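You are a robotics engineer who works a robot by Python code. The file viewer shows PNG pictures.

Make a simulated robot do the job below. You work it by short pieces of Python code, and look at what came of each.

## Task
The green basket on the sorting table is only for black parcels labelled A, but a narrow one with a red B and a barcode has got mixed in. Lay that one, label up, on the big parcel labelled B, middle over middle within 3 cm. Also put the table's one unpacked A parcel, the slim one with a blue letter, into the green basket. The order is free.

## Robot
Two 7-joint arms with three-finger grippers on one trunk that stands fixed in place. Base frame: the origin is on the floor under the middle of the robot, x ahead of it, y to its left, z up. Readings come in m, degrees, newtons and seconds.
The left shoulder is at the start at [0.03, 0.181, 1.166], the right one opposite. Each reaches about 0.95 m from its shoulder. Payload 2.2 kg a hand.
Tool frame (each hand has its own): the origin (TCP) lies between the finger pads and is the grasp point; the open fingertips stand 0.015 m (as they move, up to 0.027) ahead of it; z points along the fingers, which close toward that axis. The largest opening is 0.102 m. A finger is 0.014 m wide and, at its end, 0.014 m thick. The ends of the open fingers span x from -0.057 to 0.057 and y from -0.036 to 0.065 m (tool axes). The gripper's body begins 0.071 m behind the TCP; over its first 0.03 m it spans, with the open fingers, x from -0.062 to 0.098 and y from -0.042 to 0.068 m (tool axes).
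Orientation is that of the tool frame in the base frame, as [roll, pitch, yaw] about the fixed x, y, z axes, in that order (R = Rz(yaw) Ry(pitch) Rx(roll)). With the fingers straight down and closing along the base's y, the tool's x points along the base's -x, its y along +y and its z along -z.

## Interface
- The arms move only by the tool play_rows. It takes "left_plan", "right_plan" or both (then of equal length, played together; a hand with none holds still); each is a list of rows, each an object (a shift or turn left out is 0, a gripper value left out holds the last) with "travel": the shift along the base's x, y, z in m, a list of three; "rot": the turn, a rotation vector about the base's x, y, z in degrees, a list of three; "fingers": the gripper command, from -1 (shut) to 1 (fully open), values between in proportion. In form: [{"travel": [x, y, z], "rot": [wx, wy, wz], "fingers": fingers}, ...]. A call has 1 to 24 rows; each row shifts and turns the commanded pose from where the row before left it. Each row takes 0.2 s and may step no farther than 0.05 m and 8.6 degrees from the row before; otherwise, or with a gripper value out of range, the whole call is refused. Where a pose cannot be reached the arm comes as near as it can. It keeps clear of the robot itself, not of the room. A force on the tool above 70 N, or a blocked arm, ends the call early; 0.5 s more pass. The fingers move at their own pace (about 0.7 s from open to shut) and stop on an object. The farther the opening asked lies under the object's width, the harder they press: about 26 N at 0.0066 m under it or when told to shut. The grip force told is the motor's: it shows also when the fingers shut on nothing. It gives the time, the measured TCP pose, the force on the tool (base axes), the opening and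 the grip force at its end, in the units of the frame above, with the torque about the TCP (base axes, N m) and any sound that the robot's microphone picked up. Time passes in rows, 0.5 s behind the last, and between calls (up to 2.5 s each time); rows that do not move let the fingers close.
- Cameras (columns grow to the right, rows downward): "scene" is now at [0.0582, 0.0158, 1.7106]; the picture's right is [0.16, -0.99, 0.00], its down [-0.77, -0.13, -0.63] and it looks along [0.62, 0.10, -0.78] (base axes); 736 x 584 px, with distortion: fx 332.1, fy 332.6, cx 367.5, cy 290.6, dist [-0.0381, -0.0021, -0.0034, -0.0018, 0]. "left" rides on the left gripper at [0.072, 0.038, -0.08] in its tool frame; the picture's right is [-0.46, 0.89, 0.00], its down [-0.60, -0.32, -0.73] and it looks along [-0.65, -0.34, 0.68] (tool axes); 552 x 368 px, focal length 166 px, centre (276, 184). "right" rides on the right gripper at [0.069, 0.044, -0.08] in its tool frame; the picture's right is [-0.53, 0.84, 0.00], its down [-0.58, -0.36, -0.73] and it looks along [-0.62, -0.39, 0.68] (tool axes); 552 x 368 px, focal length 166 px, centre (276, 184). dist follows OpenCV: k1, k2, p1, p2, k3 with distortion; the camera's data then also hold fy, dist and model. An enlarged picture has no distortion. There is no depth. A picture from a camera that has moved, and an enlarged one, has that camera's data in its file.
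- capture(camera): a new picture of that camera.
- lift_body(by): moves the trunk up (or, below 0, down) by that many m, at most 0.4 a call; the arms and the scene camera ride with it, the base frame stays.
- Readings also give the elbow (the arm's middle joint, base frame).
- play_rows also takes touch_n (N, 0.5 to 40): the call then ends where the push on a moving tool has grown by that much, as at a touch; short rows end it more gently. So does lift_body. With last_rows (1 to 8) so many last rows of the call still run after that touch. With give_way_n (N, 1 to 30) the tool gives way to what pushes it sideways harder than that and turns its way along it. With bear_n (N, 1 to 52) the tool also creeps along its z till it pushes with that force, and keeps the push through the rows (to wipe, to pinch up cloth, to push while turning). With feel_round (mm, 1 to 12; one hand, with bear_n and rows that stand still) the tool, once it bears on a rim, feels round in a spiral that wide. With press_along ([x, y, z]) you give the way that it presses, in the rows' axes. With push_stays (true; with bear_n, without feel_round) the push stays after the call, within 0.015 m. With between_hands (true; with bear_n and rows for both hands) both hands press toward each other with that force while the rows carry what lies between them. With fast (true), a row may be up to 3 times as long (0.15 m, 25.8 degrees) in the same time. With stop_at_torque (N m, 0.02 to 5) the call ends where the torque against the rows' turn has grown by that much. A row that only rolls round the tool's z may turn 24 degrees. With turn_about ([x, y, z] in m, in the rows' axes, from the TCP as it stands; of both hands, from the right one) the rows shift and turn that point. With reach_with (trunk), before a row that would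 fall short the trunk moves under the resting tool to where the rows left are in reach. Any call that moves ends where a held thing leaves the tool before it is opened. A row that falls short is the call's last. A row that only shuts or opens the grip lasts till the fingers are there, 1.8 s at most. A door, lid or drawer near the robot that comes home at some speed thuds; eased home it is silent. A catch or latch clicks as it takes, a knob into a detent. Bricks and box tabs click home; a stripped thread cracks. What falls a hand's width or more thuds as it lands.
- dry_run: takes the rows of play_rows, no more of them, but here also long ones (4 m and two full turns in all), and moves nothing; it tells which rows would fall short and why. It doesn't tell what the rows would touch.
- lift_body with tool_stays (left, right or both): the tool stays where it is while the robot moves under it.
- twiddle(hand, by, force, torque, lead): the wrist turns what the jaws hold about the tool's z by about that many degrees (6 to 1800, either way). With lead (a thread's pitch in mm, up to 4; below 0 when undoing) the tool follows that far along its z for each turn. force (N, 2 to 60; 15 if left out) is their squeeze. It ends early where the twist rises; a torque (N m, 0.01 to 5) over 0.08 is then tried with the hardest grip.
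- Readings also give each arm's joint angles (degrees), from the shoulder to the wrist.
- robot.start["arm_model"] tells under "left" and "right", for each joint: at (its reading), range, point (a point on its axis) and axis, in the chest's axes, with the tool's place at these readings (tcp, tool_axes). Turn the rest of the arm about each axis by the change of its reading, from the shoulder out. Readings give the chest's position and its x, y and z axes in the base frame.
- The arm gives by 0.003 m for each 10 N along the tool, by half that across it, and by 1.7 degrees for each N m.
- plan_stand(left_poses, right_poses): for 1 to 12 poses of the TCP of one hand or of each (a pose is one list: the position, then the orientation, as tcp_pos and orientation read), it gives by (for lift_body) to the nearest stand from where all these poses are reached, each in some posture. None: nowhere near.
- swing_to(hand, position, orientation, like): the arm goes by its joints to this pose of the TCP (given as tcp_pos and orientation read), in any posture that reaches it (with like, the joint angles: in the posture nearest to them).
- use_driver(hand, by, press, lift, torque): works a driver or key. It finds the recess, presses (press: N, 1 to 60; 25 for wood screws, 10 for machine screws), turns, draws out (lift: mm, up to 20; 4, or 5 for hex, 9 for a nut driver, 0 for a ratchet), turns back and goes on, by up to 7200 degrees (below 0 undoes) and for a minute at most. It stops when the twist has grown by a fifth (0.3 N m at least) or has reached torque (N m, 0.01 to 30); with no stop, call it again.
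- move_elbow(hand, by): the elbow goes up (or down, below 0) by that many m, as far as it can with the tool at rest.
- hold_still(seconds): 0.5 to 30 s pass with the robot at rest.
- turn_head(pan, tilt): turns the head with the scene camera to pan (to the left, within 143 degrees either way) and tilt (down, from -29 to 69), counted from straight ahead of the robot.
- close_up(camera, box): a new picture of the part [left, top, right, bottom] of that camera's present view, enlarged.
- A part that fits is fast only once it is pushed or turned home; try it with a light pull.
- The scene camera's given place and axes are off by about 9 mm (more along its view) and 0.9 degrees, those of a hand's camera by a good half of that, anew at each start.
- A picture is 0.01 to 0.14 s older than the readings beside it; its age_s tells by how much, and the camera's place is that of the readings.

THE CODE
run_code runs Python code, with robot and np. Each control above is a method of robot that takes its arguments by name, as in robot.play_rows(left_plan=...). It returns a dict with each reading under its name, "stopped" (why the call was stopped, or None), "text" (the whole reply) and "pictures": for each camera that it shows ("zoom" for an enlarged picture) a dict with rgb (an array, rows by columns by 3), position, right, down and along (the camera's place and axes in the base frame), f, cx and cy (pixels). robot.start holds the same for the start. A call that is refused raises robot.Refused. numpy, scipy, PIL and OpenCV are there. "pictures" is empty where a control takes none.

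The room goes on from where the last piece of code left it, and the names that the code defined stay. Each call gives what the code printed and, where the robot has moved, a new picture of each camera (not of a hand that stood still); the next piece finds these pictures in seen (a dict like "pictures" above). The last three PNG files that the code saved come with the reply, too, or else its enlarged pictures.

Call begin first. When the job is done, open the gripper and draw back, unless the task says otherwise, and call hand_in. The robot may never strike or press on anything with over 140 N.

Request:
begin()

```text
The code runs in /workdir/runs/start0.
time: 0.0
left_tcp_pos: [0.3801, 0.4112, 1.0886]
left_orientation: [-179.8, -0.1, -179.9]
left_contact_force: [-0.5, -0.2, -0.3]
left_wrist_torque: [-0.01, -0.02, -0.02]
left_opening: 0.1
left_grip_force: 0.1
left_joint angles: [25.1, 0.9, 7.2, 112.7, -23.0, 52.5, -12.1]
left_elbow: [0.0928, 0.3352, 1.4984]
right_tcp_pos: [0.5931, -0.0531, 1.1192]
right_orientation: [-180.0, -0.1, -179.9]
right_contact_force: [0.5, -1.2, 0.0]
right_wrist_torque: [0.0, 0.03, 0.02]
right_opening: 0.0995
right_grip_force: 0.1
right_joint angles: [-18.0, 40.0, -0.9, 80.0, -20.5, 68.5, 26.8]
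right_elbow: [0.2823, -0.1928, 1.4433]
trunk travel left (down, up): [-0.25, 0.29]
chest position: [0.0042, 0.0003, 1.1638]
chest axes: [[1.0, 0.0004, -0.0029], [-0.0004, 1.0, -0.0011], [0.0029, 0.0011, 1.0]]
head pan, tilt: [9.4, 50.7]
at 0 s; pictures: scene, right, left
```

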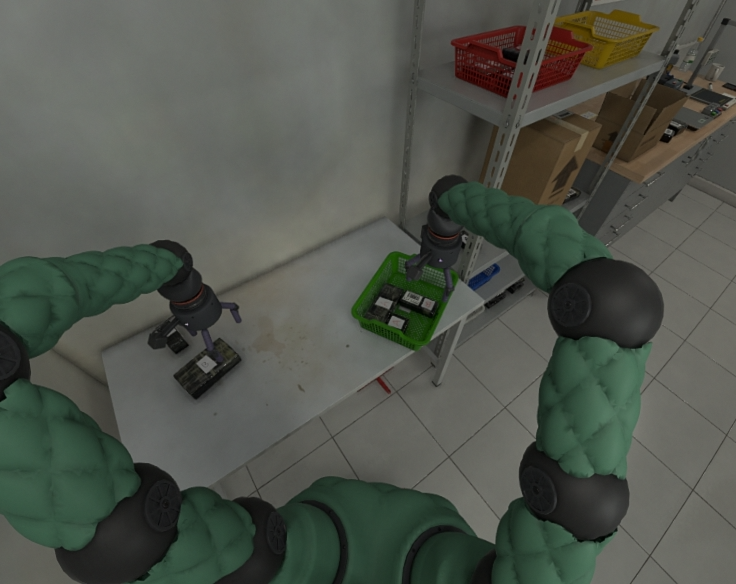

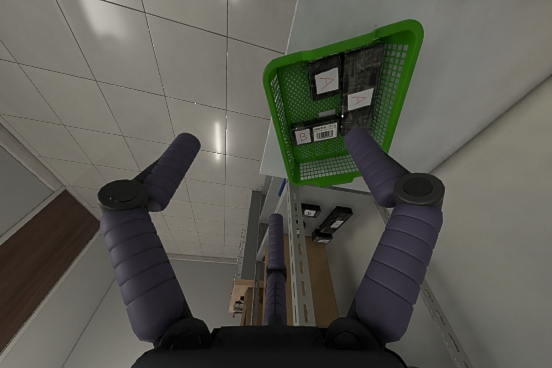

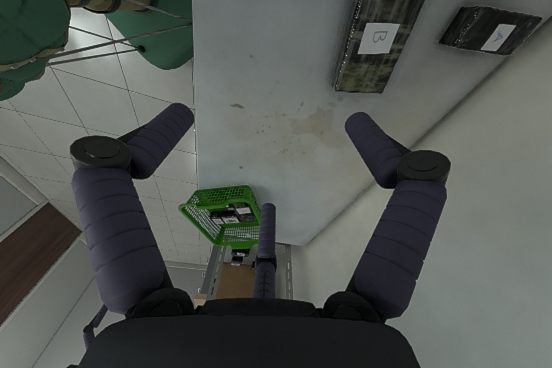

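```python
import numpy as np
from PIL import Image
for k,v in robot.start.items():
    if k not in('pictures','text'): print(k, v)
for k,v in robot.start['pictures'].items():
    print(k,{a:b for a,b in v.items() if a!='rgb'})
z1=robot.close_up(camera='scene',box=[335,235,485,365])
z2=robot.close_up(camera='scene',box=[130,295,280,415])
z3=robot.close_up(camera='right',box=[250,10,430,200])
for i,z in enumerate([z1,z2,z3]):
    Image.fromarray(z['pictures']['zoom']['rgb']).save(f'z{i}.png')
    print({a:b for a,b in z['pictures']['zoom'].items() if a!='rgb'}, z['pictures']['zoom']['rgb'].shape)
```

```text
stopped None
time 0.0
left_tcp_pos [0.3801, 0.4112, 1.0886]
left_orientation [-179.8, -0.1, -179.9]
left_contact_force [-0.5, -0.2, -0.3]
left_wrist_torque [-0.01, -0.02, -0.02]
left_opening 0.1
left_grip_force 0.1
left_joint angles [25.1, 0.9, 7.2, 112.7, -23.0, 52.5, -12.1]
left_elbow [0.0928, 0.3352, 1.4984]
right_tcp_pos [0.5931, -0.0531, 1.1192]
right_orientation [-180.0, -0.1, -179.9]
right_contact_force [0.5, -1.2, 0.0]
right_wrist_torque [0.0, 0.03, 0.02]
right_opening 0.0995
right_grip_force 0.1
right_joint angles [-18.0, 40.0, -0.9, 80.0, -20.5, 68.5, 26.8]
right_elbow [0.2823, -0.1928, 1.4433]
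trunk travel left (down, up) [-0.25, 0.29]
chest position [0.0042, 0.0003, 1.1638]
chest axes [[1.0, 0.0004, -0.0029], [-0.0004, 1.0, -0.0011], [0.0029, 0.0011, 1.0]]
head pan, tilt [9.4, 50.7]
arm_model {'left': {'at': [25.12, 0.89, 7.22, 112.75, -22.96, 52.54, -12.09], 'range': [[-129.0, 129.0], [-84.0, 118.0], [-26.0, 95.0], [2.0, 147.0], [-164.0, 164.0], [-115.0, 115.0], [-172.0, 172.0]], 'point': [[0.0271, 0.1227, -0.1558], [0.0266, 0.1799, 0.0016], [0.0288, 0.2451, 0.1771], [0.0863, 0.3322, 0.3371], [0.19, 0.3696, 0.2982], [0.3731, 0.4089, 0.1561], [0.3734, 0.409, 0.0861]], 'axis': [[-0.0027, 0.3419, 0.9398], [-0.4237, 0.8508, -0.3107], [-0.4237, 0.8508, -0.3107], [-0.4237, 0.8508, -0.3107], [-0.779, -0.1672, 0.6043], [-0.2098, 0.9778, 0.0001], [-0.0048, -0.0012, 1.0]], 'slides': [False, False, False, False, False, False, False], 'tcp': [0.3742, 0.4092, -0.0724], 'tool_axes': [[-1.0, -0.0004, -0.0048], [-0.0004, 1.0, 0.0012], [0.0048, 0.0012, -1.0]]}, 'right': {'at': [-17.99, 39.97, -0.86, 80.0, -20.51, 68.52, 26.8], 'range': [[-129.0, 129.0], [-84.0, 118.0], [-26.0, 95.0], [2.0, 147.0], [-164.0, 164.0], [-115.0, 115.0], [-172.0, 172.0]], 'point': [[0.0271, -0.1249, -0.1561], [0.0266, -0.1826, 0.0012], [0.1406, -0.197, 0.149], [0.2806, -0.1959, 0.279], [0.3901, -0.1555, 0.2722], [0.5856, -0.0566, 0.1872], [0.586, -0.0565, 0.1172]], 'axis': [[0.0027, 0.344, -0.939], [-0.3098, 0.8931, 0.3263], [-0.3098, 0.8931, 0.3263], [-0.3098, 0.8931, 0.3263], [0.832, 0.4207, -0.3616], [-0.4514, 0.8923, -0.0005], [0.0046, 0.0018, -1.0]], 'slides': [False, False, False, False, False, False, False], 'tcp': [0.5867, -0.0562, -0.0413], 'tool_axes': [[-1.0, -0.0005, -0.0046], [-0.0006, 1.0, 0.0018], [0.0046, 0.0018, -1.0]]}}
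scene {'position': array([0.0582, 0.0158, 1.7106]), 'right': array([ 1.638e-01, -9.865e-01,  6.000e-04]), 'down': array([-0.7653, -0.1275, -0.6309]), 'along': array([ 0.6225,  0.1029, -0.7758]), 'f': 332.1, 'cx': 367.5, 'cy': 290.6, 'fy': 332.6, 'dist': array([-0.0381, -0.0021, -0.0034, -0.0018,  0.    ]), 'model': 'radial', 'age_s': 0.046}
right {'position': array([ 0.524 , -0.0096,  1.1996]), 'right': array([ 0.5326,  0.8463, -0.0017]), 'down': array([ 0.5787, -0.3626,  0.7305]), 'along': array([ 0.6176, -0.39  , -0.6829]), 'f': 166.1, 'cx': 276.0, 'cy': 184.0, 'age_s': 0.036}
left {'position': array([0.3085, 0.4485, 1.1667]), 'right': array([ 0.4642,  0.8857, -0.0034]), 'down': array([ 0.6057, -0.3146,  0.7308]), 'along': array([ 0.6462, -0.3414, -0.6826]), 'f': 166.1, 'cx': 276.0, 'cy': 184.0, 'age_s': 0.05}
{'position': array([0.0582, 0.0158, 1.7106]), 'right': array([ 1.638e-01, -9.865e-01,  6.000e-04]), 'down': array([-0.7653, -0.1275, -0.6309]), 'along': array([ 0.6225,  0.1029, -0.7758]), 'f': 1476.8, 'cx': 176.4, 'cy': 247.7, 'age_s': 0.046} (582, 736, 3)
{'position': array([0.0582, 0.0158, 1.7106]), 'right': array([ 1.638e-01, -9.865e-01,  6.000e-04]), 'down': array([-0.7653, -0.1275, -0.6309]), 'along': array([ 0.6225,  0.1029, -0.7758]), 'f': 1559.5, 'cx': 1146.0, 'cy': -21.3, 'age_s': 0.046} (582, 736, 3)
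{'position': array([ 0.524 , -0.0096,  1.1996]), 'right': array([ 0.5326,  0.8463, -0.0017]), 'down': array([ 0.5787, -0.3626,  0.7305]), 'along': array([ 0.6176, -0.39  , -0.6829]), 'f': 321.7, 'cx': 152.0, 'cy': 337.0, 'age_s': 0.036} (368, 552, 3)
at 0 s; pictures: z0.png, z1.png, z2.png
```

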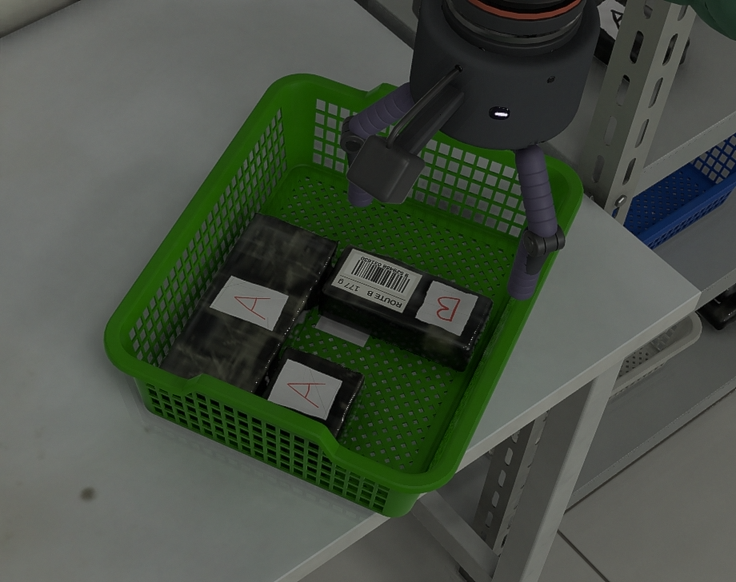

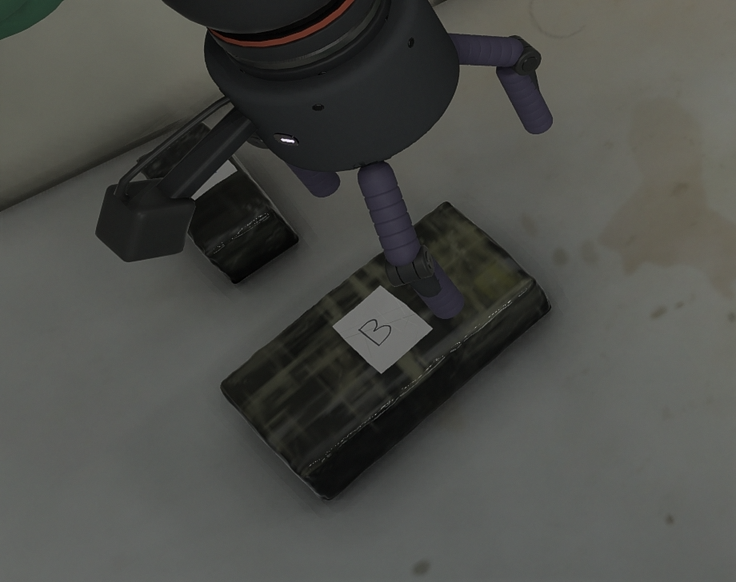

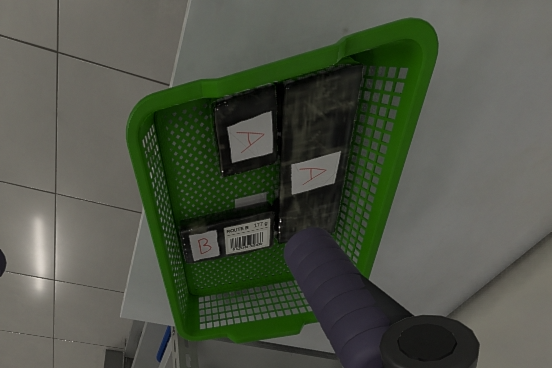

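```python
import cv2
from scipy.spatial.transform import Rotation as Rot
np.set_printoptions(precision=4,suppress=True)
def ray(c,p):
    u,v=p
    if 'dist' in c and c.get('dist') is not None:
        K=np.array([[c['f'],0,c['cx']],[0,c.get('fy',c['f']),c['cy']],[0,0,1]])
        x,y=cv2.undistortPoints(np.array([[[u,v]]],float),K,np.array(c['dist'],float))[0,0]
    else:
        x=(u-c['cx'])/c['f'];y=(v-c['cy'])/c['f']
    d=np.array(c['along'])+x*np.array(c['right'])+y*np.array(c['down'])
    return np.array(c['position']),d/np.linalg.norm(d)
def onz(c,p,z):
    o,d=ray(c,p);return o+d*(z-o[2])/d[2]
def tri(*obs):
    A=np.zeros((3,3));b=np.zeros(3);R=[]
    for c,p in obs:
        o,d=ray(c,p);M=np.eye(3)-np.outer(d,d);A+=M;b+=M@o;R.append((o,M))
    X=np.linalg.solve(A,b)
    return X,[round(float(np.linalg.norm(M@(X-o))),4) for o,M in R]
def proj(c,X):
    d=np.array(X)-c['position'];x=d@c['right']/(d@c['along']);y=d@c['down']/(d@c['along'])
    if 'dist' in c:
        k1,k2,p1,p2,k3=c['dist'];r=x*x+y*y;s=1+k1*r+k2*r*r
        x,y=x*s+2*p1*x*y+p2*(r+2*x*x),y*s+p1*(r+2*y*y)+2*p2*x*y
    return np.array([c['cx']+c['f']*x,c['cy']+c.get('fy',c['f'])*y])
Z0,Z1,Z2=[z['pictures']['zoom'] for z in (z1,z2,z3)]
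for a,b in [((404,313),(224,227)),((332,284),(272,218)),((352,249),(269,246)),((423,275),(225,256))]:
    print(tri((Z0,a),(Z2,b)))
z4=robot.close_up(camera='left',box=[320,0,552,130]);Z3=z4['pictures']['zoom']
Image.fromarray(Z3['rgb']).save('z3.png')
print(Z3['f'],Z3['cx'],Z3['cy'])
```

```text
(array([ 0.7599, -0.045 ,  0.7917]), [0.0019, 0.0019])
(array([0.7763, 0.0133, 0.7977]), [0.0026, 0.0026])
(array([ 0.8355, -0.0008,  0.7705]), [0.0011, 0.0011])
(array([ 0.8132, -0.061 ,  0.776 ]), [0.0007, 0.0007])
395.2 -104.7 437.8
at 0 s; pictures: z3.png
```

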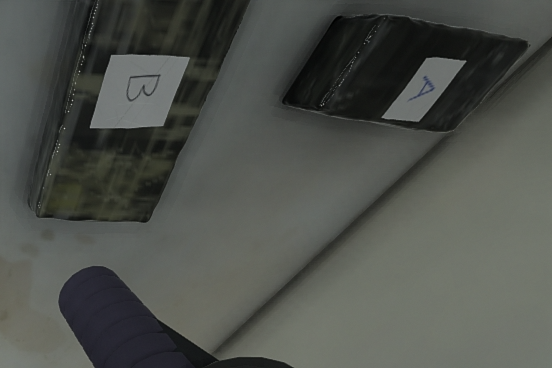

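```python
S0=robot.start['pictures']['scene']
for n,p in dict(tl=(101,351),tr=(386,217),br=(486,303),near=(222,479),bigB=(207,366),A=(174,338),basket=(403,303)).items():
    print(n,onz(S0,p,0.76))
for a,b in [((381,286),(190,57)),((333,327),(110,55)),((382,373),(91,128)),((432,328),(165,126))]:
    print(tri((Z1,a),(Z3,b)))
for a,b in [((381,286),(165,126)),((333,327),(190,57)),((382,373),(110,55)),((432,328),(91,128))]:
    print('alt',tri((Z1,a),(Z3,b)))
```

```text
tl [0.4223 0.9613 0.76  ]
tr [1.2551 0.1294 0.76  ]
br [ 0.8337 -0.2892  0.76  ]
near [0.1445 0.4069 0.76  ]
bigB [0.4362 0.5886 0.76  ]
A [0.512  0.7453 0.76  ]
basket [0.7854 0.0069 0.76  ]
(array([0.4314, 0.5927, 0.8106]), [0.0237, 0.0237])
(array([0.3678, 0.5238, 0.9231]), [0.0054, 0.0054])
(array([0.4064, 0.5459, 0.8152]), [0.0138, 0.0138])
(array([0.5803, 0.7398, 0.4482]), [0.0043, 0.0043])
alt (array([0.4756, 0.6204, 0.7417]), [0.0035, 0.0035])
alt (array([0.4326, 0.6277, 0.7612]), [0.0053, 0.0053])
alt (array([0.4001, 0.5693, 0.78  ]), [0.0056, 0.0056])
alt (array([0.4397, 0.5563, 0.7692]), [0.0043, 0.0043])
at 0 s; pictures: none, as the robot has not moved
```

```python
def Rof(o): return Rot.from_euler('xyz',o,degrees=True)
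last=dict(robot.start)
def upd(r):
    for k,v in r.items():
        if k not in('pictures','text'): last[k]=v
    return r
def pose(h): return np.array(last[h+'_tcp_pos'],float),Rof(last[h+'_orientation'])
def rows_to(p0,R0,p1,R1,step=0.04,astep=7,fingers=None,nmin=1):
    d=np.array(p1,float)-p0; rv=(R1*R0.inv()).as_rotvec(degrees=True)
    n=max(nmin,int(np.ceil(np.linalg.norm(d)/step)),int(np.ceil(np.linalg.norm(rv)/astep)))
    rows=[{'travel':(d/n).tolist(),'rot':(rv/n).tolist()} for _ in range(n)]
    if fingers is not None:
        for r in rows:r['fingers']=fingers
    return rows
def show(r,h):
    print(h,'stop',r['stopped'],'pos',r[h+'_tcp_pos'],'ori',r[h+'_orientation'],'F',r[h+'_contact_force'],'T',r[h+'_wrist_torque'],'open',r[h+'_opening'],'grip',r[h+'_grip_force'],'J',r[h+'_joint angles'],'elbow',r[h+'_elbow'])
    for k in r:
        if 'sound' in k or 'heard' in k: print(k,r[k])
def go(h,p=None,R=None,step=0.04,astep=7,fingers=None,dry=False,**kw):
    p0,R0=pose(h)
    if p is None:p=p0
    if R is None:R=R0
    rows=rows_to(p0,R0,p,R,step,astep,fingers)
    if dry:
        r=robot.dry_run(**{h+'_plan':rows_to(p0,R0,p,R,max(step,0.05),8.5)[:24]});print(r['text']);return r
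    for i in range(0,len(rows),24):
        r=upd(robot.play_rows(**{h+'_plan':rows[i:i+24]},**kw))
        if r['stopped']:break
    show(r,h);return r
def Rdown(yaw): return Rot.from_euler('z',yaw,degrees=True)*Rof([180,0,180])
def cap(cam): return robot.capture(camera=cam)['pictures'][cam]
def zoom(cam,box,name=None):
    z=robot.close_up(camera=cam,box=[int(round(b)) for b in box])['pictures']['zoom']
    if name: Image.fromarray(z['rgb']).save(name)
    return z
r=go('left',[0.30,0.64,1.03],Rdown(0))
print(r['text'])
r=go('right',[0.57,0.08,1.05],Rdown(0))
```

```text
left stop None pos [0.3004, 0.637, 1.031] ori [-179.8, -0.1, -179.9] F [0.1, -0.4, -0.4] T [0.0, -0.01, 0.02] open 0.1 grip 0.0 J [55.9, 14.6, 4.2, 94.0, -14.2, 51.2, -48.4] elbow [0.1118, 0.4126, 1.4498]
time: 2.7
left_tcp_pos: [0.3004, 0.637, 1.031]
left_orientation: [-179.8, -0.1, -179.9]
left_contact_force: [0.1, -0.4, -0.4]
left_wrist_torque: [0.0, -0.01, 0.02]
left_opening: 0.1
left_grip_force: 0.0
left_joint angles: [55.9, 14.6, 4.2, 94.0, -14.2, 51.2, -48.4]
left_elbow: [0.1118, 0.4126, 1.4498]
right_tcp_pos: [0.5929, -0.0532, 1.1192]
right_orientation: [-179.9, -0.1, -179.9]
right_contact_force: [-0.1, -0.9, 0.7]
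right_wrist_torque: [0.01, -0.02, -0.03]
right_opening: 0.0995
right_grip_force: 0.2
right_joint angles: [-17.9, 40.0, -0.9, 80.0, -20.5, 68.6, 26.7]
right_elbow: [0.2823, -0.1928, 1.4433]
left joints allow a turn about the tool's z of: [120.0, -220.0]
trunk travel left (down, up): [-0.25, 0.29]
chest position: [0.003, 0.0026, 1.1636]
chest axes: [[1.0, 0.0, -0.0027], [0.0, 1.0, -0.0017], [0.0027, 0.0017, 1.0]]
head pan, tilt: [9.4, 50.7]
right stop None pos [0.568, 0.0793, 1.0507] ori [179.9, 0.1, 180.0] F [-1.2, 0.6, -0.2] T [0.0, -0.04, -0.01] open 0.0995 grip 0.2 J [-27.8, 48.3, 3.7, 77.0, -20.0, 61.8, 38.9] elbow [0.3046, -0.1189, 1.4148]
at 5 s; pictures: scene, right, left
```

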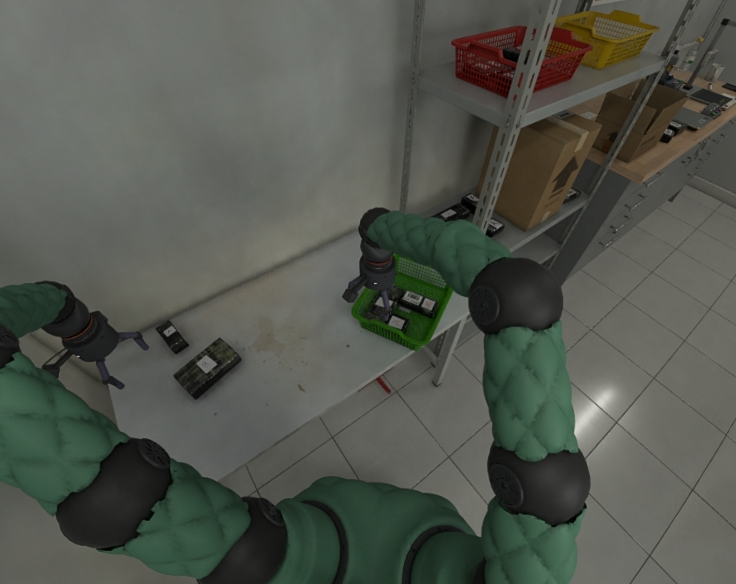

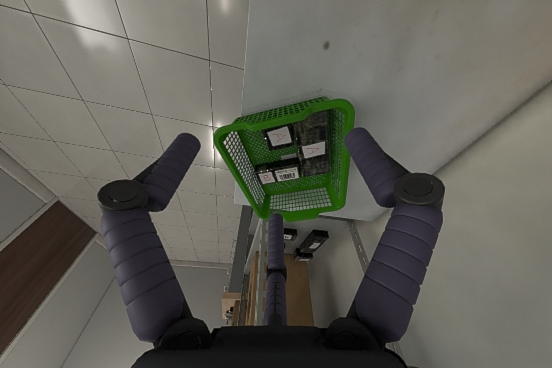

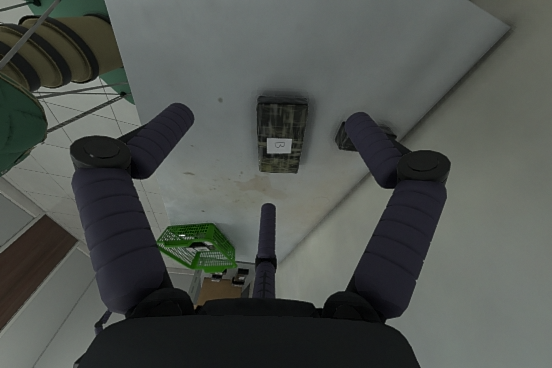

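```python
R1=zoom('right',[205,90,365,230],'a.png')
L1=zoom('left',[230,85,410,185],'b.png')
S1=zoom('scene',[140,305,260,405],'c.png')
S1full=seen['scene']
```

```text
at 5 s; pictures: a.png, b.png, c.png
```

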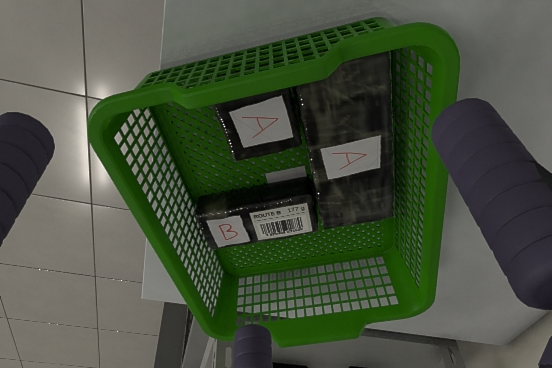

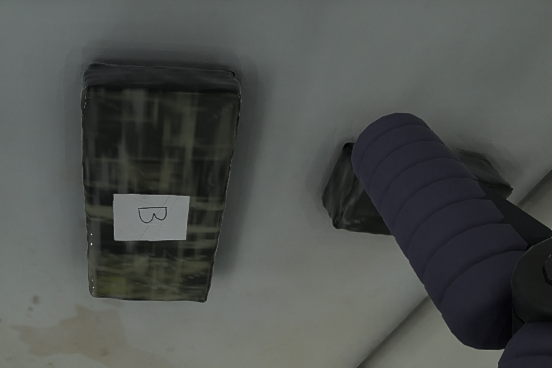

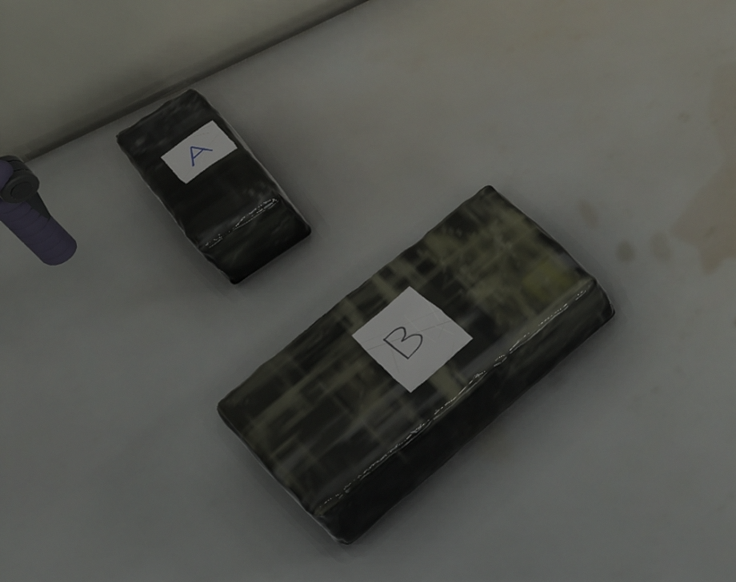

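```python
print('big B label')
for s,a,b in [((409,286),(165,126),(187,239)),((352,336),(190,57),(189,196)),((411,392),(110,55),(113,194)),((472,338),(91,128),(114,241))]:
    print(tri((Z3,a),(L1,b)),tri((S1,s),(Z3,a),(L1,b)))
print('narrow B barcode')
for s,a,b in [((404,313),(224,227),(250,213)),((332,284),(272,218),(306,203)),((352,249),(269,246),(311,231)),((423,275),(225,256),(257,240))]:
    print(tri((Z2,a),(R1,b)),tri((Z0,s),(Z2,a),(R1,b)))
print('A labels')
for a,b in [((227,127),(229,111)),((271,112),(282,96)),((273,153),(292,137)),((232,163),(243,148)),((291,165),(320,149)),((341,151),(381,135)),((333,184),(380,166)),((292,194),(327,179))]:
    print(tri((Z2,a),(R1,b)))
```

```text
big B label
(array([0.4502, 0.5983, 0.7957]), [0.001, 0.001]) (array([0.4568, 0.5971, 0.7865]), [0.0051, 0.0058, 0.0018])
(array([0.417 , 0.6144, 0.7954]), [0.0007, 0.0007]) (array([0.423 , 0.6133, 0.7867]), [0.0058, 0.0058, 0.0017])
(array([0.3915, 0.5673, 0.7939]), [0.0005, 0.0005]) (array([0.3967, 0.5655, 0.7871]), [0.0061, 0.0052, 0.0022])
(array([0.4255, 0.5491, 0.7971]), [0.001, 0.001]) (array([0.4314, 0.5469, 0.7889]), [0.0053, 0.0054, 0.0023])
narrow B barcode
(array([ 0.7561, -0.0423,  0.7988]), [0.0005, 0.0005]) (array([ 0.7594, -0.0448,  0.7935]), [0.002, 0.0019, 0.0012])
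(array([0.773 , 0.0148, 0.8035]), [0.001, 0.001]) (array([0.7752, 0.0132, 0.7992]), [0.0026, 0.0026, 0.0001])
(array([ 0.8149, -0.0007,  0.7988]), [0.0006, 0.0006]) (array([ 0.8147, -0.0009,  0.7977]), [0.0018, 0.0015, 0.0005])
(array([ 0.8   , -0.0598,  0.7943]), [0.0009, 0.0009]) (array([ 0.799 , -0.0593,  0.7948]), [0.0011, 0.0014, 0.0006])
A labels
(array([0.6494, 0.0055, 0.7992]), [0.0002, 0.0002])
(array([0.6615, 0.0497, 0.7988]), [0.0, 0.0])
(array([0.6989, 0.0391, 0.8021]), [0.0008, 0.0008])
(array([ 0.6849, -0.0036,  0.8019]), [0.0003, 0.0003])
(array([0.7245, 0.0535, 0.7992]), [0.0001, 0.0001])
(array([0.7398, 0.1052, 0.7992]), [0.0001, 0.0001])
(array([0.7768, 0.0922, 0.7932]), [0.0002, 0.0002])
(array([0.7567, 0.0451, 0.8026]), [0.0004, 0.0004])
at 5 s; pictures: none, as the robot has not moved
```

```python
print('bigB top L1',[onz(L1,p,0.796) for p in [(84,88),(241,92),(207,300),(92,296)]])
print('bigB top S1',[onz(S1,p,0.796) for p in [(312,517),(219,407),(490,186),(596,282)]])
print('A top')
for s,a in [((117,137),(528,42)),((191,89),(452,131)),((283,196),(320,108)),((200,252),(388,15)),((234,283),(338,16)),((311,233),(283,102))]:
    print(tri((S1,s),(Z3,a)), onz(Z3,a,0.80),onz(Z3,a,0.755),onz(S1,s,0.80))
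print('A label')
for s,a in [((161,157),(467,61)),((212,121),(419,122)),((236,149),(382,117)),((185,183),(428,57))]:
    print(tri((S1,s),(Z3,a)))
print('narrowB')
for c,ps in [(Z0,[(350,247),(492,298),(470,347),(325,283)]),(R1,[(196,212),(312,195),(317,229),(211,250)]),(Z2,[(181,232),(274,213),(274,246),(188,265)])]:
    print([onz(c,p,0.798) for p in ps])
print('basket rim')
for a,b in [((127,112),(90,113)),((430,22),(448,28)),((183,337),(212,338))]:
    print(tri((Z2,a),(R1,b)))
# table stain
L0=robot.start['pictures']['left']
print(tri((L0,(237,106)),(seen['left'],(188,173))))
```

```text
bigB top L1 [array([0.3199, 0.5883, 0.796 ]), array([0.3655, 0.6704, 0.796 ]), array([0.5142, 0.5875, 0.796 ]), array([0.4655, 0.5039, 0.796 ])]
bigB top S1 [array([0.3282, 0.5748, 0.796 ]), array([0.3745, 0.6515, 0.796 ]), array([0.522 , 0.5714, 0.796 ]), array([0.4749, 0.4882, 0.796 ])]
A top
(array([0.4608, 0.7099, 0.8991]), [0.0047, 0.0047]) [0.5106 0.8079 0.8   ] [0.5354 0.852  0.755 ] [0.5153 0.7933 0.8   ]
(array([0.5345, 0.7521, 0.8285]), [0.0062, 0.0062]) [0.551  0.7847 0.8   ] [0.5808 0.826  0.755 ] [0.5526 0.7694 0.8   ]
(array([0.6377, 0.8973, 0.5008]), [0.0006, 0.0006]) [0.4895 0.6955 0.8   ] [0.5117 0.7258 0.755 ] [0.4949 0.6801 0.8   ]
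(array([0.4231, 0.6593, 0.8739]), [0.0068, 0.0068]) [0.4525 0.723  0.8   ] [0.4702 0.7567 0.755 ] [0.4548 0.7068 0.8   ]
(array([0.4677, 0.738 , 0.727 ]), [0.0068, 0.0068]) [0.4385 0.6952 0.8   ] [0.4544 0.7255 0.755 ] [0.4404 0.6786 0.8   ]
(array([0.5715, 0.8019, 0.586 ]), [0.0021, 0.0021]) [0.4732 0.6715 0.8   ] [0.4934 0.6989 0.755 ] [0.4757 0.6529 0.8   ]
A label
(array([0.4292, 0.6414, 0.9491]), [0.0048, 0.0048])
(array([0.5214, 0.7358, 0.8211]), [0.0065, 0.0065])
(array([0.555 , 0.7834, 0.7304]), [0.006, 0.006])
(array([0.3407, 0.4939, 1.1105]), [0.0045, 0.0045])
narrowB
[array([0.8139, 0.0005, 0.798 ]), array([ 0.7811, -0.1127,  0.798 ]), array([ 0.7315, -0.0978,  0.798 ]), array([0.7745, 0.0165, 0.798 ])]
[array([ 0.7261, -0.0891,  0.798 ]), array([0.7701, 0.0227, 0.798 ]), array([0.8158, 0.0057, 0.798 ]), array([ 0.7814, -0.1105,  0.798 ])]
[array([ 0.7318, -0.0947,  0.798 ]), array([0.7722, 0.0198, 0.798 ]), array([0.8199, 0.0055, 0.798 ]), array([ 0.7838, -0.1112,  0.798 ])]
basket rim
(array([ 0.5773, -0.0711,  0.8353]), [0.001, 0.001])
(array([0.6573, 0.1711, 0.8383]), [0.0014, 0.0014])
(array([ 0.8663, -0.1674,  0.8501]), [0.0001, 0.0001])
(array([0.4096, 0.2836, 0.7477]), [0.0023, 0.0023])
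at 5 s; pictures: none, as the robot has not moved
```

```python
c=seen['left'];p,R=pose('left')
def inplane(c,px,ang):
    o,d=ray(c,px);o=R.inv().apply(o-p);d=R.inv().apply(d)
    e=np.array([np.cos(np.radians(ang)),np.sin(np.radians(ang)),0]);n=np.array([-e[1],e[0],0])
    X=o-d*(o@n)/(d@n);return round(X@e,4),round(X[2],4)
for n,px in dict(tipend=(185,104),tipc=(178,118),knuck=(102,165),knuckout=(72,160),base=(135,300),mid=(110,230),midout=(88,235)).items():print(n,inplane(c,px,-30))
for n,px in dict(tipend=(352,113),tipc=(360,127),knuck=(420,178),knuckout=(449,170),base=(385,305),mid=(410,240),midout=(434,245)).items():print(n,inplane(c,px,90))
def ori(R):return R.as_euler('xyz',degrees=True).tolist()
def Rlean(yaw,dirdeg,t):
    # fingers point toward dirdeg by t degrees
    a=np.radians(dirdeg);ax=np.array([np.sin(a),-np.cos(a),0])
    return Rot.from_rotvec(ax*t,degrees=True)*Rdown(yaw)
print(Rlean(0,0,20).apply([0,0,1]))
for yaw,nm,tc in [(-109,'single far',[0.765,-0.041,0.78]),(71,'single near',[0.787,-0.049,0.78])]:
  for t in (8,11,14,17,20):
    r=robot.plan_stand(left_poses=[tc+ori(Rlean(yaw,-19,t))])
    print(nm,t,r['text'][:200].replace('\n',' | '))
for yaw in (55.5,-124.5):
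  for t in (0,5,8,11,14):
    r=robot.plan_stand(left_poses=[[0.50,0.753,0.78]+ori(Rlean(yaw,55.5,t))])
    print('A',yaw,t,r['text'][:200].replace('\n',' | '))
```

```text
tipend (np.float64(0.0706), np.float64(0.0343))
tipc (np.float64(0.0683), np.float64(0.0167))
knuck (np.float64(0.0769), np.float64(-0.0315))
knuckout (np.float64(0.0842), np.float64(-0.0334))
base (np.float64(0.0468), np.float64(-0.0713))
mid (np.float64(0.0621), np.float64(-0.0539))
midout (np.float64(0.0659), np.float64(-0.0566))
tipend (np.float64(0.0625), np.float64(0.0398))
tipc (np.float64(0.0616), np.float64(0.0203))
knuck (np.float64(0.0692), np.float64(-0.0297))
knuckout (np.float64(0.079), np.float64(-0.0298))
base (np.float64(0.0389), np.float64(-0.0716))
mid (np.float64(0.0541), np.float64(-0.0538))
midout (np.float64(0.0596), np.float64(-0.0567))
[ 0.342   0.     -0.9397]
single far 8 by: None
single far 11 by: None
single far 14 by: None
single far 17 by: None
single far 20 by: None
single near 8 by: None
single near 11 by: None
single near 14 by: None
single near 17 by: None
single near 20 by: None
A 55.5 0 by: None
A 55.5 5 by: None
A 55.5 8 by: None
A 55.5 11 by: None
A 55.5 14 by: -0.1
A -124.5 0 by: None
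A -124.5 5 by: None
A -124.5 8 by: None
A -124.5 11 by: None
A -124.5 14 by: -0.1
at 5 s; pictures: scene
```

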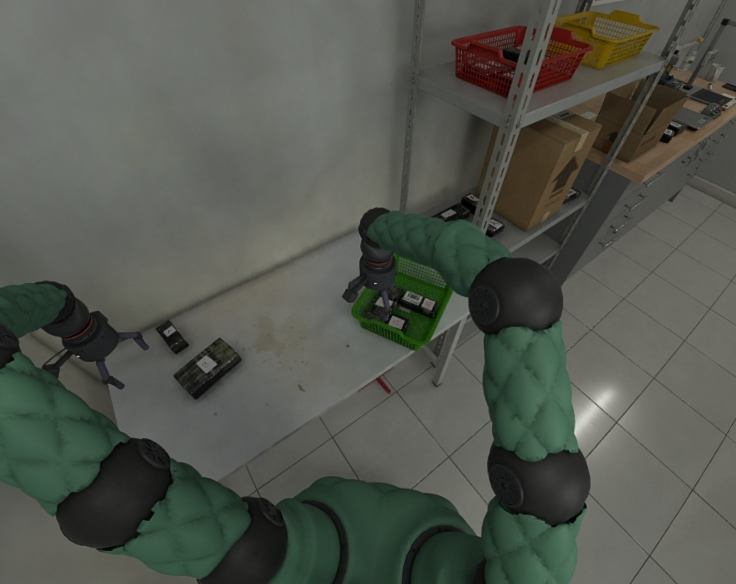

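```python
AM=robot.start['arm_model']
def fk(h,q,pts=False):
    m=AM[h];T=np.eye(4);P=[]
    for i in range(7):
        a=np.array(m['axis'][i]);a=a/np.linalg.norm(a);pt=np.array(m['point'][i])
        P.append(T[:3,:3]@pt+T[:3,3])
        Rr=Rot.from_rotvec(a*np.radians(q[i]-m['at'][i])).as_matrix()
        M=np.eye(4);M[:3,:3]=Rr;M[:3,3]=pt-Rr@pt;T=T@M
    p=T[:3,:3]@np.array(m['tcp'])+T[:3,3];Rm=T[:3,:3]@np.array(m['tool_axes']).T
    return (p,Rm,np.array(P)) if pts else (p,Rm)
for h in('left','right'):
    p,Rm=fk(h,last[h+'_joint angles']);print(p+np.array(last['chest position']),last[h+'_tcp_pos'])
best=[]
for q3 in range(-26,40,4):
    for q4 in range(2,60,4):
        _,_,P=fk('left',[0,0,q3,q4,0,0,0],True);best.append((round(np.linalg.norm(P[5]-P[1]),4),q3,q4))
print(sorted(best)[::-1][:8])
def least(h,tc,yaw,d,ts=range(0,50,2)):
    for t in ts:
        r=robot.plan_stand(**{h+'_poses':[list(tc)+ori(Rlean(yaw,d,t))]})
        if r.get('by') is not None: return t,r['by']
print('L B far',least('left',[0.765,-0.041,0.78],-109,-19,range(20,50,2)))
print('R B far',least('right',[0.765,-0.041,0.78],-109,-19,range(8,50,2)))
print('R B far',least('right',[0.765,-0.041,0.78],-109,10,range(8,50,2)))
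print('R bigB',least('right',[0.416,0.587,0.82],0,63,range(36,70,3)))
```

```text
[0.2976 0.638  1.0365] [0.3005, 0.6372, 1.031]
[0.5643 0.0781 1.0562] [0.568, 0.0793, 1.0507]
[(np.float64(0.7259), -10, 18), (np.float64(0.7258), -14, 18), (np.float64(0.7257), -10, 14), (np.float64(0.7256), -14, 22), (np.float64(0.7255), -6, 14), (np.float64(0.7253), -6, 18), (np.float64(0.7253), -10, 22), (np.float64(0.7253), -18, 22)]
L B far (42, 0.1)
R B far (18, -0.2)
R B far (16, -0.1)
R bigB (48, -0.2)
at 5 s; pictures: scene
```

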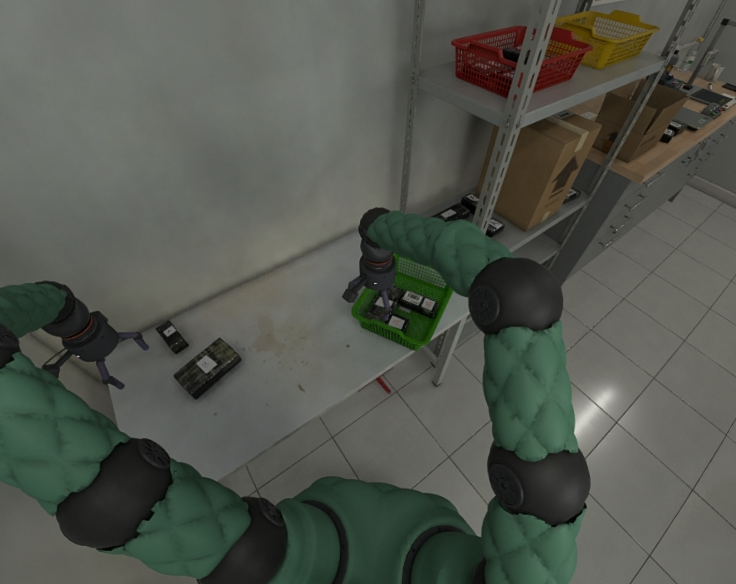

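```python
r=go('right',[0.45,-0.33,1.08],Rdown(0))
r=go('left',[0.36,0.56,1.03],Rdown(0))
r=upd(robot.lift_body(by=-0.14,tool_stays='both'));show(r,'left');show(r,'right');print(r['chest position'])
print('L B far',least('left',[0.765,-0.041,0.78],-109,-19,range(10,50,2)))
for t in (10,13,16,19,22):
    print(t);go('left',[0.765,-0.041,0.78],Rlean(-109,-19,t),dry=True,step=0.2)
```

```text
right stop None pos [0.4504, -0.3305, 1.0833] ori [179.8, 0.2, 180.0] F [0.4, 0.3, -0.6] T [-0.01, 0.01, 0.0] open 0.0995 grip 0.0 J [12.4, 9.8, 6.3, 108.0, -24.0, 53.7, 1.5] elbow [0.1491, -0.3265, 1.4897]
left stop None pos [0.361, 0.5603, 1.0319] ori [179.6, 0.3, 179.6] F [-0.5, -0.4, -0.3] T [0.0, 0.02, 0.05] open 0.1 grip 0.0 J [44.6, 11.7, 7.1, 99.1, -19.0, 48.7, -34.2] elbow [0.1258, 0.3887, 1.4588]
left stop None pos [0.3615, 0.5616, 1.0339] ori [179.6, 0.3, 179.6] F [-0.6, 0.5, 0.4] T [-0.02, 0.04, 0.04] open 0.1 grip 0.1 J [40.1, 6.1, 0.5, 92.5, -16.5, 67.9, -36.1] elbow [0.0905, 0.3545, 1.3579]
right stop None pos [0.4513, -0.3309, 1.0828] ori [179.9, 0.1, 180.0] F [1.4, 1.0, 0.2] T [-0.01, 0.0, 0.0] open 0.0995 grip 0.0 J [5.9, 8.5, -5.2, 101.1, -20.5, 74.3, -0.6] elbow [0.1072, -0.3148, 1.3703]
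[0.0021, 0.0007, 1.0268]
L B far (22, 0.0)
10
every row is in reach
13
every row is in reach
16
every row is in reach
19
every row is in reach
22
every row is in reach
at 12 s; pictures: scene, right, left
```

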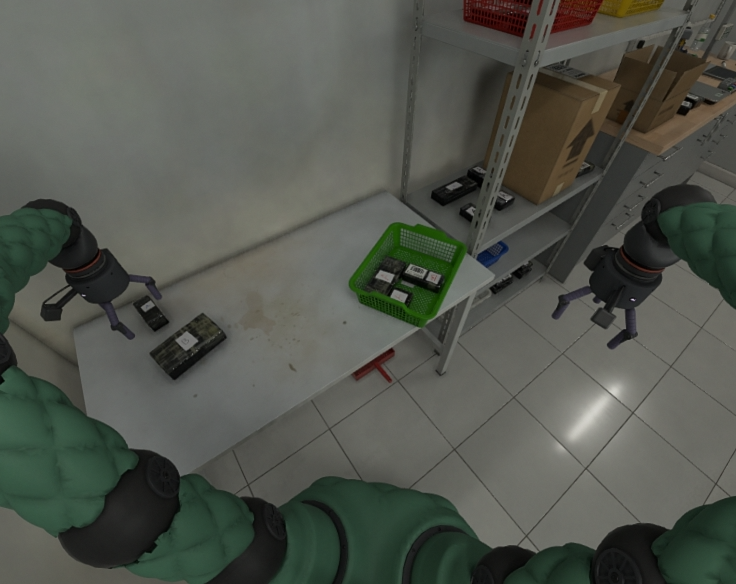

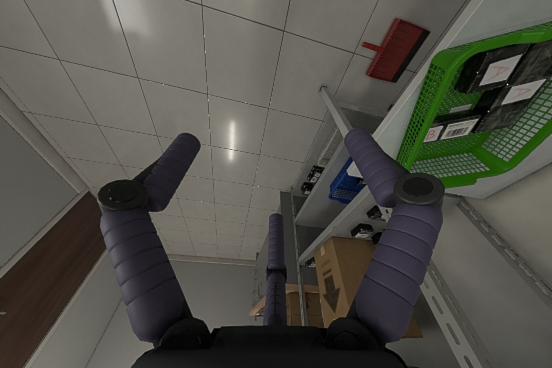

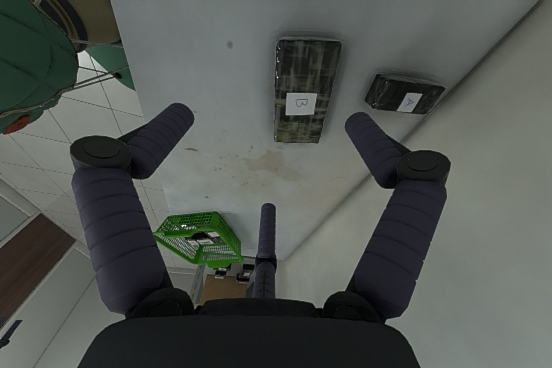

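```python
for t in (0,4,7,9):
    print(t);r=go('left',[0.765,-0.041,0.78],Rlean(-109,-19,t),dry=True,step=0.2)
print(r.keys())
for t in (0,4,7,9):
    print('R',t);r=go('right',[0.765,-0.041,0.78],Rlean(-109,10,t),dry=True,step=0.2)
for t in (0,4,7,9):
    print('A',t);r=go('left',[0.50,0.753,0.78],Rlean(55,50,t),dry=True,step=0.2)
L2=zoom('left',[265,25,455,152],'a.png')
L2b=zoom('left',[355,60,455,127],'b.png')
S2=zoom('scene',[340,215,480,330],'c.png')
S2full=seen['scene'];L2full=seen['left']
```

```text
0
left hand would fall short: row 13 (row 13: the arm is stretched; short by 0.054 m and 7.0 degrees; no clear posture reaches the last pose from here; it does with the tool turned by [-10.0, -28.0, 0.0] degrees about the base axes; with reach_with the robot looks for a place from which the rows are in reach)
4
left hand would fall short: row 13 (row 13: the arm is stretched; short by 0.03 m and 4.0 degrees; no clear posture reaches the last pose from here; it does with the tool turned by [13.0, -27.0, 1.0] degrees about the base axes; with reach_with the robot looks for a place from which the rows are in reach)
7
left hand would fall short: row 13 (row 13: the arm is stretched; short by 0.015 m and 2.0 degrees; no clear posture reaches the last pose from here; it does with the tool turned by [13.0, -27.0, 3.0] degrees about the base axes; with reach_with the robot looks for a place from which the rows are in reach)
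9
every row is in reach
dict_keys(['stopped', 'text', 'every row is in reach', 'pictures'])
R 0
right hand would fall short: row 13 (row 13: the arm is stretched; short by 0.028 m and 6.0 degrees; no clear posture reaches the last pose from here; it does with the tool turned by [13.0, -27.0, 0.0] degrees about the base axes; with reach_with the robot looks for a place from which the rows are in reach)
R 4
right hand would fall short: row 13 (row 13: the arm is stretched; short by 0.006 m and 1.0 degrees; no clear posture reaches the last pose from here; it does with the tool turned by [7.0, -13.0, 0.0] degrees about the base axes; with reach_with the robot looks for a place from which the rows are in reach)
R 7
every row is in reach
R 9
every row is in reach
A 0
left hand would fall short: row 7 (row 7: the arm is stretched; short by 0.018 m and 3.0 degrees; no clear posture reaches the last pose from here; it does with the tool turned by [30.0, 5.0, 0.0] degrees about the base axes; with reach_with the robot looks for a place from which the rows are in reach)
A 4
every row is in reach
A 7
every row is in reach
A 9
every row is in reach
at 12 s; pictures: scene, a.png, b.png, c.png
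```

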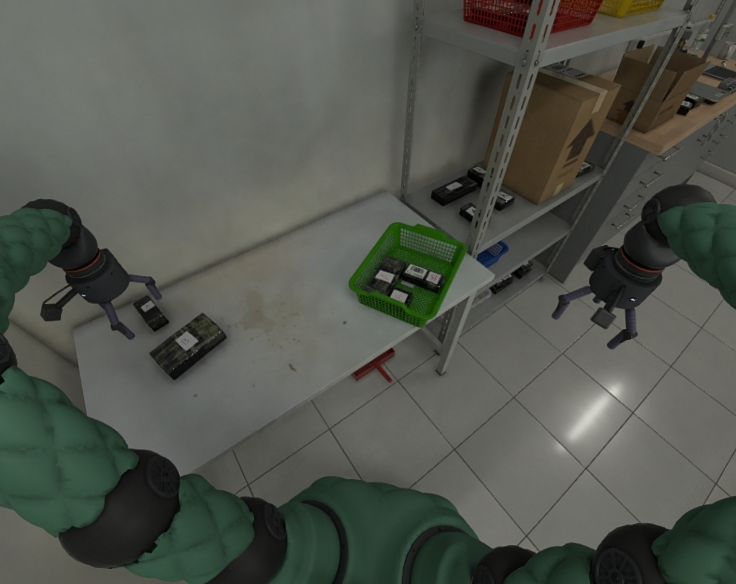

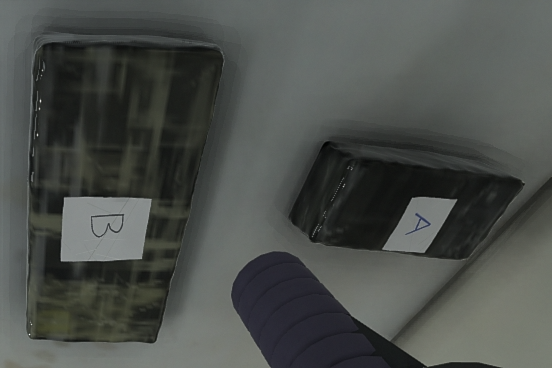

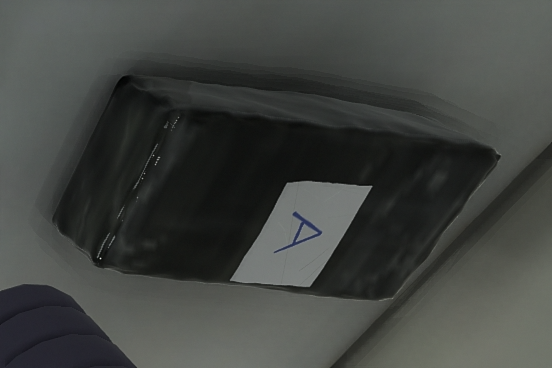

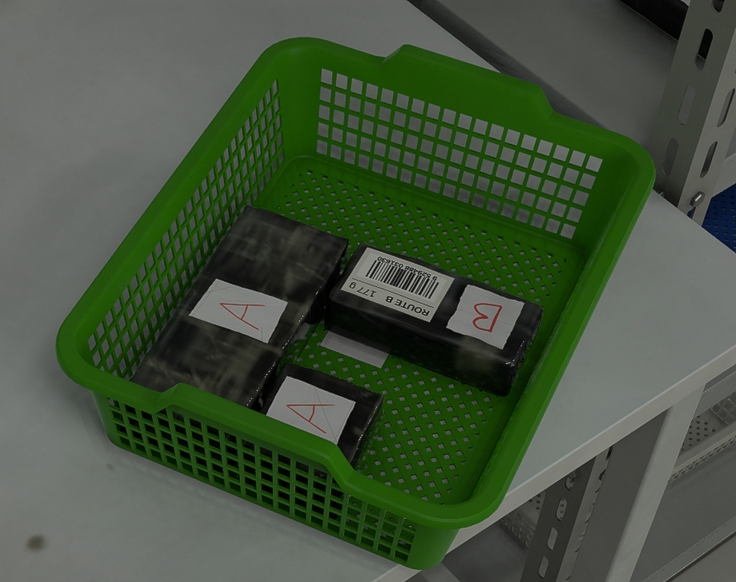

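```python
U=np.array([np.cos(np.radians(-18.4)),np.sin(np.radians(-18.4)),0]);V=np.array([-U[1],U[0],0]);Zv=np.array([0,0,1.])
def uv(X):X=np.array(X);return np.array([X@U,X@V,X[2]])
def xy(u,v,z):return U*u+V*v+Zv*z
r=go('left',[0.55,0.25,1.02],Rlean(-40,-19,5))
r=go('left',xy(0.68,0.25,0.98),Rlean(-40,-19,10))
La=cap('left');Image.fromarray(La['rgb']).save('a.png')
pc=proj(La,xy(0.73,0.22,0.79));print(pc)
Laz=zoom('left',[pc[0]-90,max(0,pc[1]-60),pc[0]+90,max(0,pc[1]-60)+120],'b.png')
r=go('left',xy(0.73,0.25,0.96),Rlean(-108.4,-18.4,13))
pc=proj(seen['left'],xy(0.73,0.22,0.79))
Lb=cap('left');pc=proj(Lb,xy(0.75,0.21,0.79));print(pc)
Lbz=zoom('left',[pc[0]-105,max(0,pc[1]-70),pc[0]+105,max(0,pc[1]-70)+140],'c.png')
```

```text
left stop None pos [0.5485, 0.2476, 1.0173] ori [178.1, 4.3, 140.2] F [-0.8, -0.6, -0.6] T [-0.02, 0.01, 0.03] open 0.1 grip 0.0 J [-0.9, 17.0, 7.0, 89.6, -21.0, 63.4, -30.8] elbow [0.1972, 0.2951, 1.3442]
left stop None pos [0.7257, 0.0262, 0.9771] ori [176.5, 9.6, 139.7] F [-0.3, -0.1, 0.0] T [0.0, -0.03, -0.01] open 0.1 grip 0.1 J [-16.5, 57.9, -0.1, 46.4, -19.5, 71.7, -19.7] elbow [0.352, 0.1475, 1.2161]
[270.3378 109.1882]
left stop None pos [0.7709, 0.0036, 0.9613] ori [167.3, -0.1, 71.5] F [-0.1, 0.2, -0.4] T [0.0, 0.01, -0.01] open 0.1 grip 0.0 J [-16.5, 82.0, -11.3, 18.7, -18.6, 83.3, -93.1] elbow [0.3898, 0.1011, 1.1154]
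[275.4448 120.8611]
at 20 s; pictures: scene, left, a.png, b.png, c.png
```

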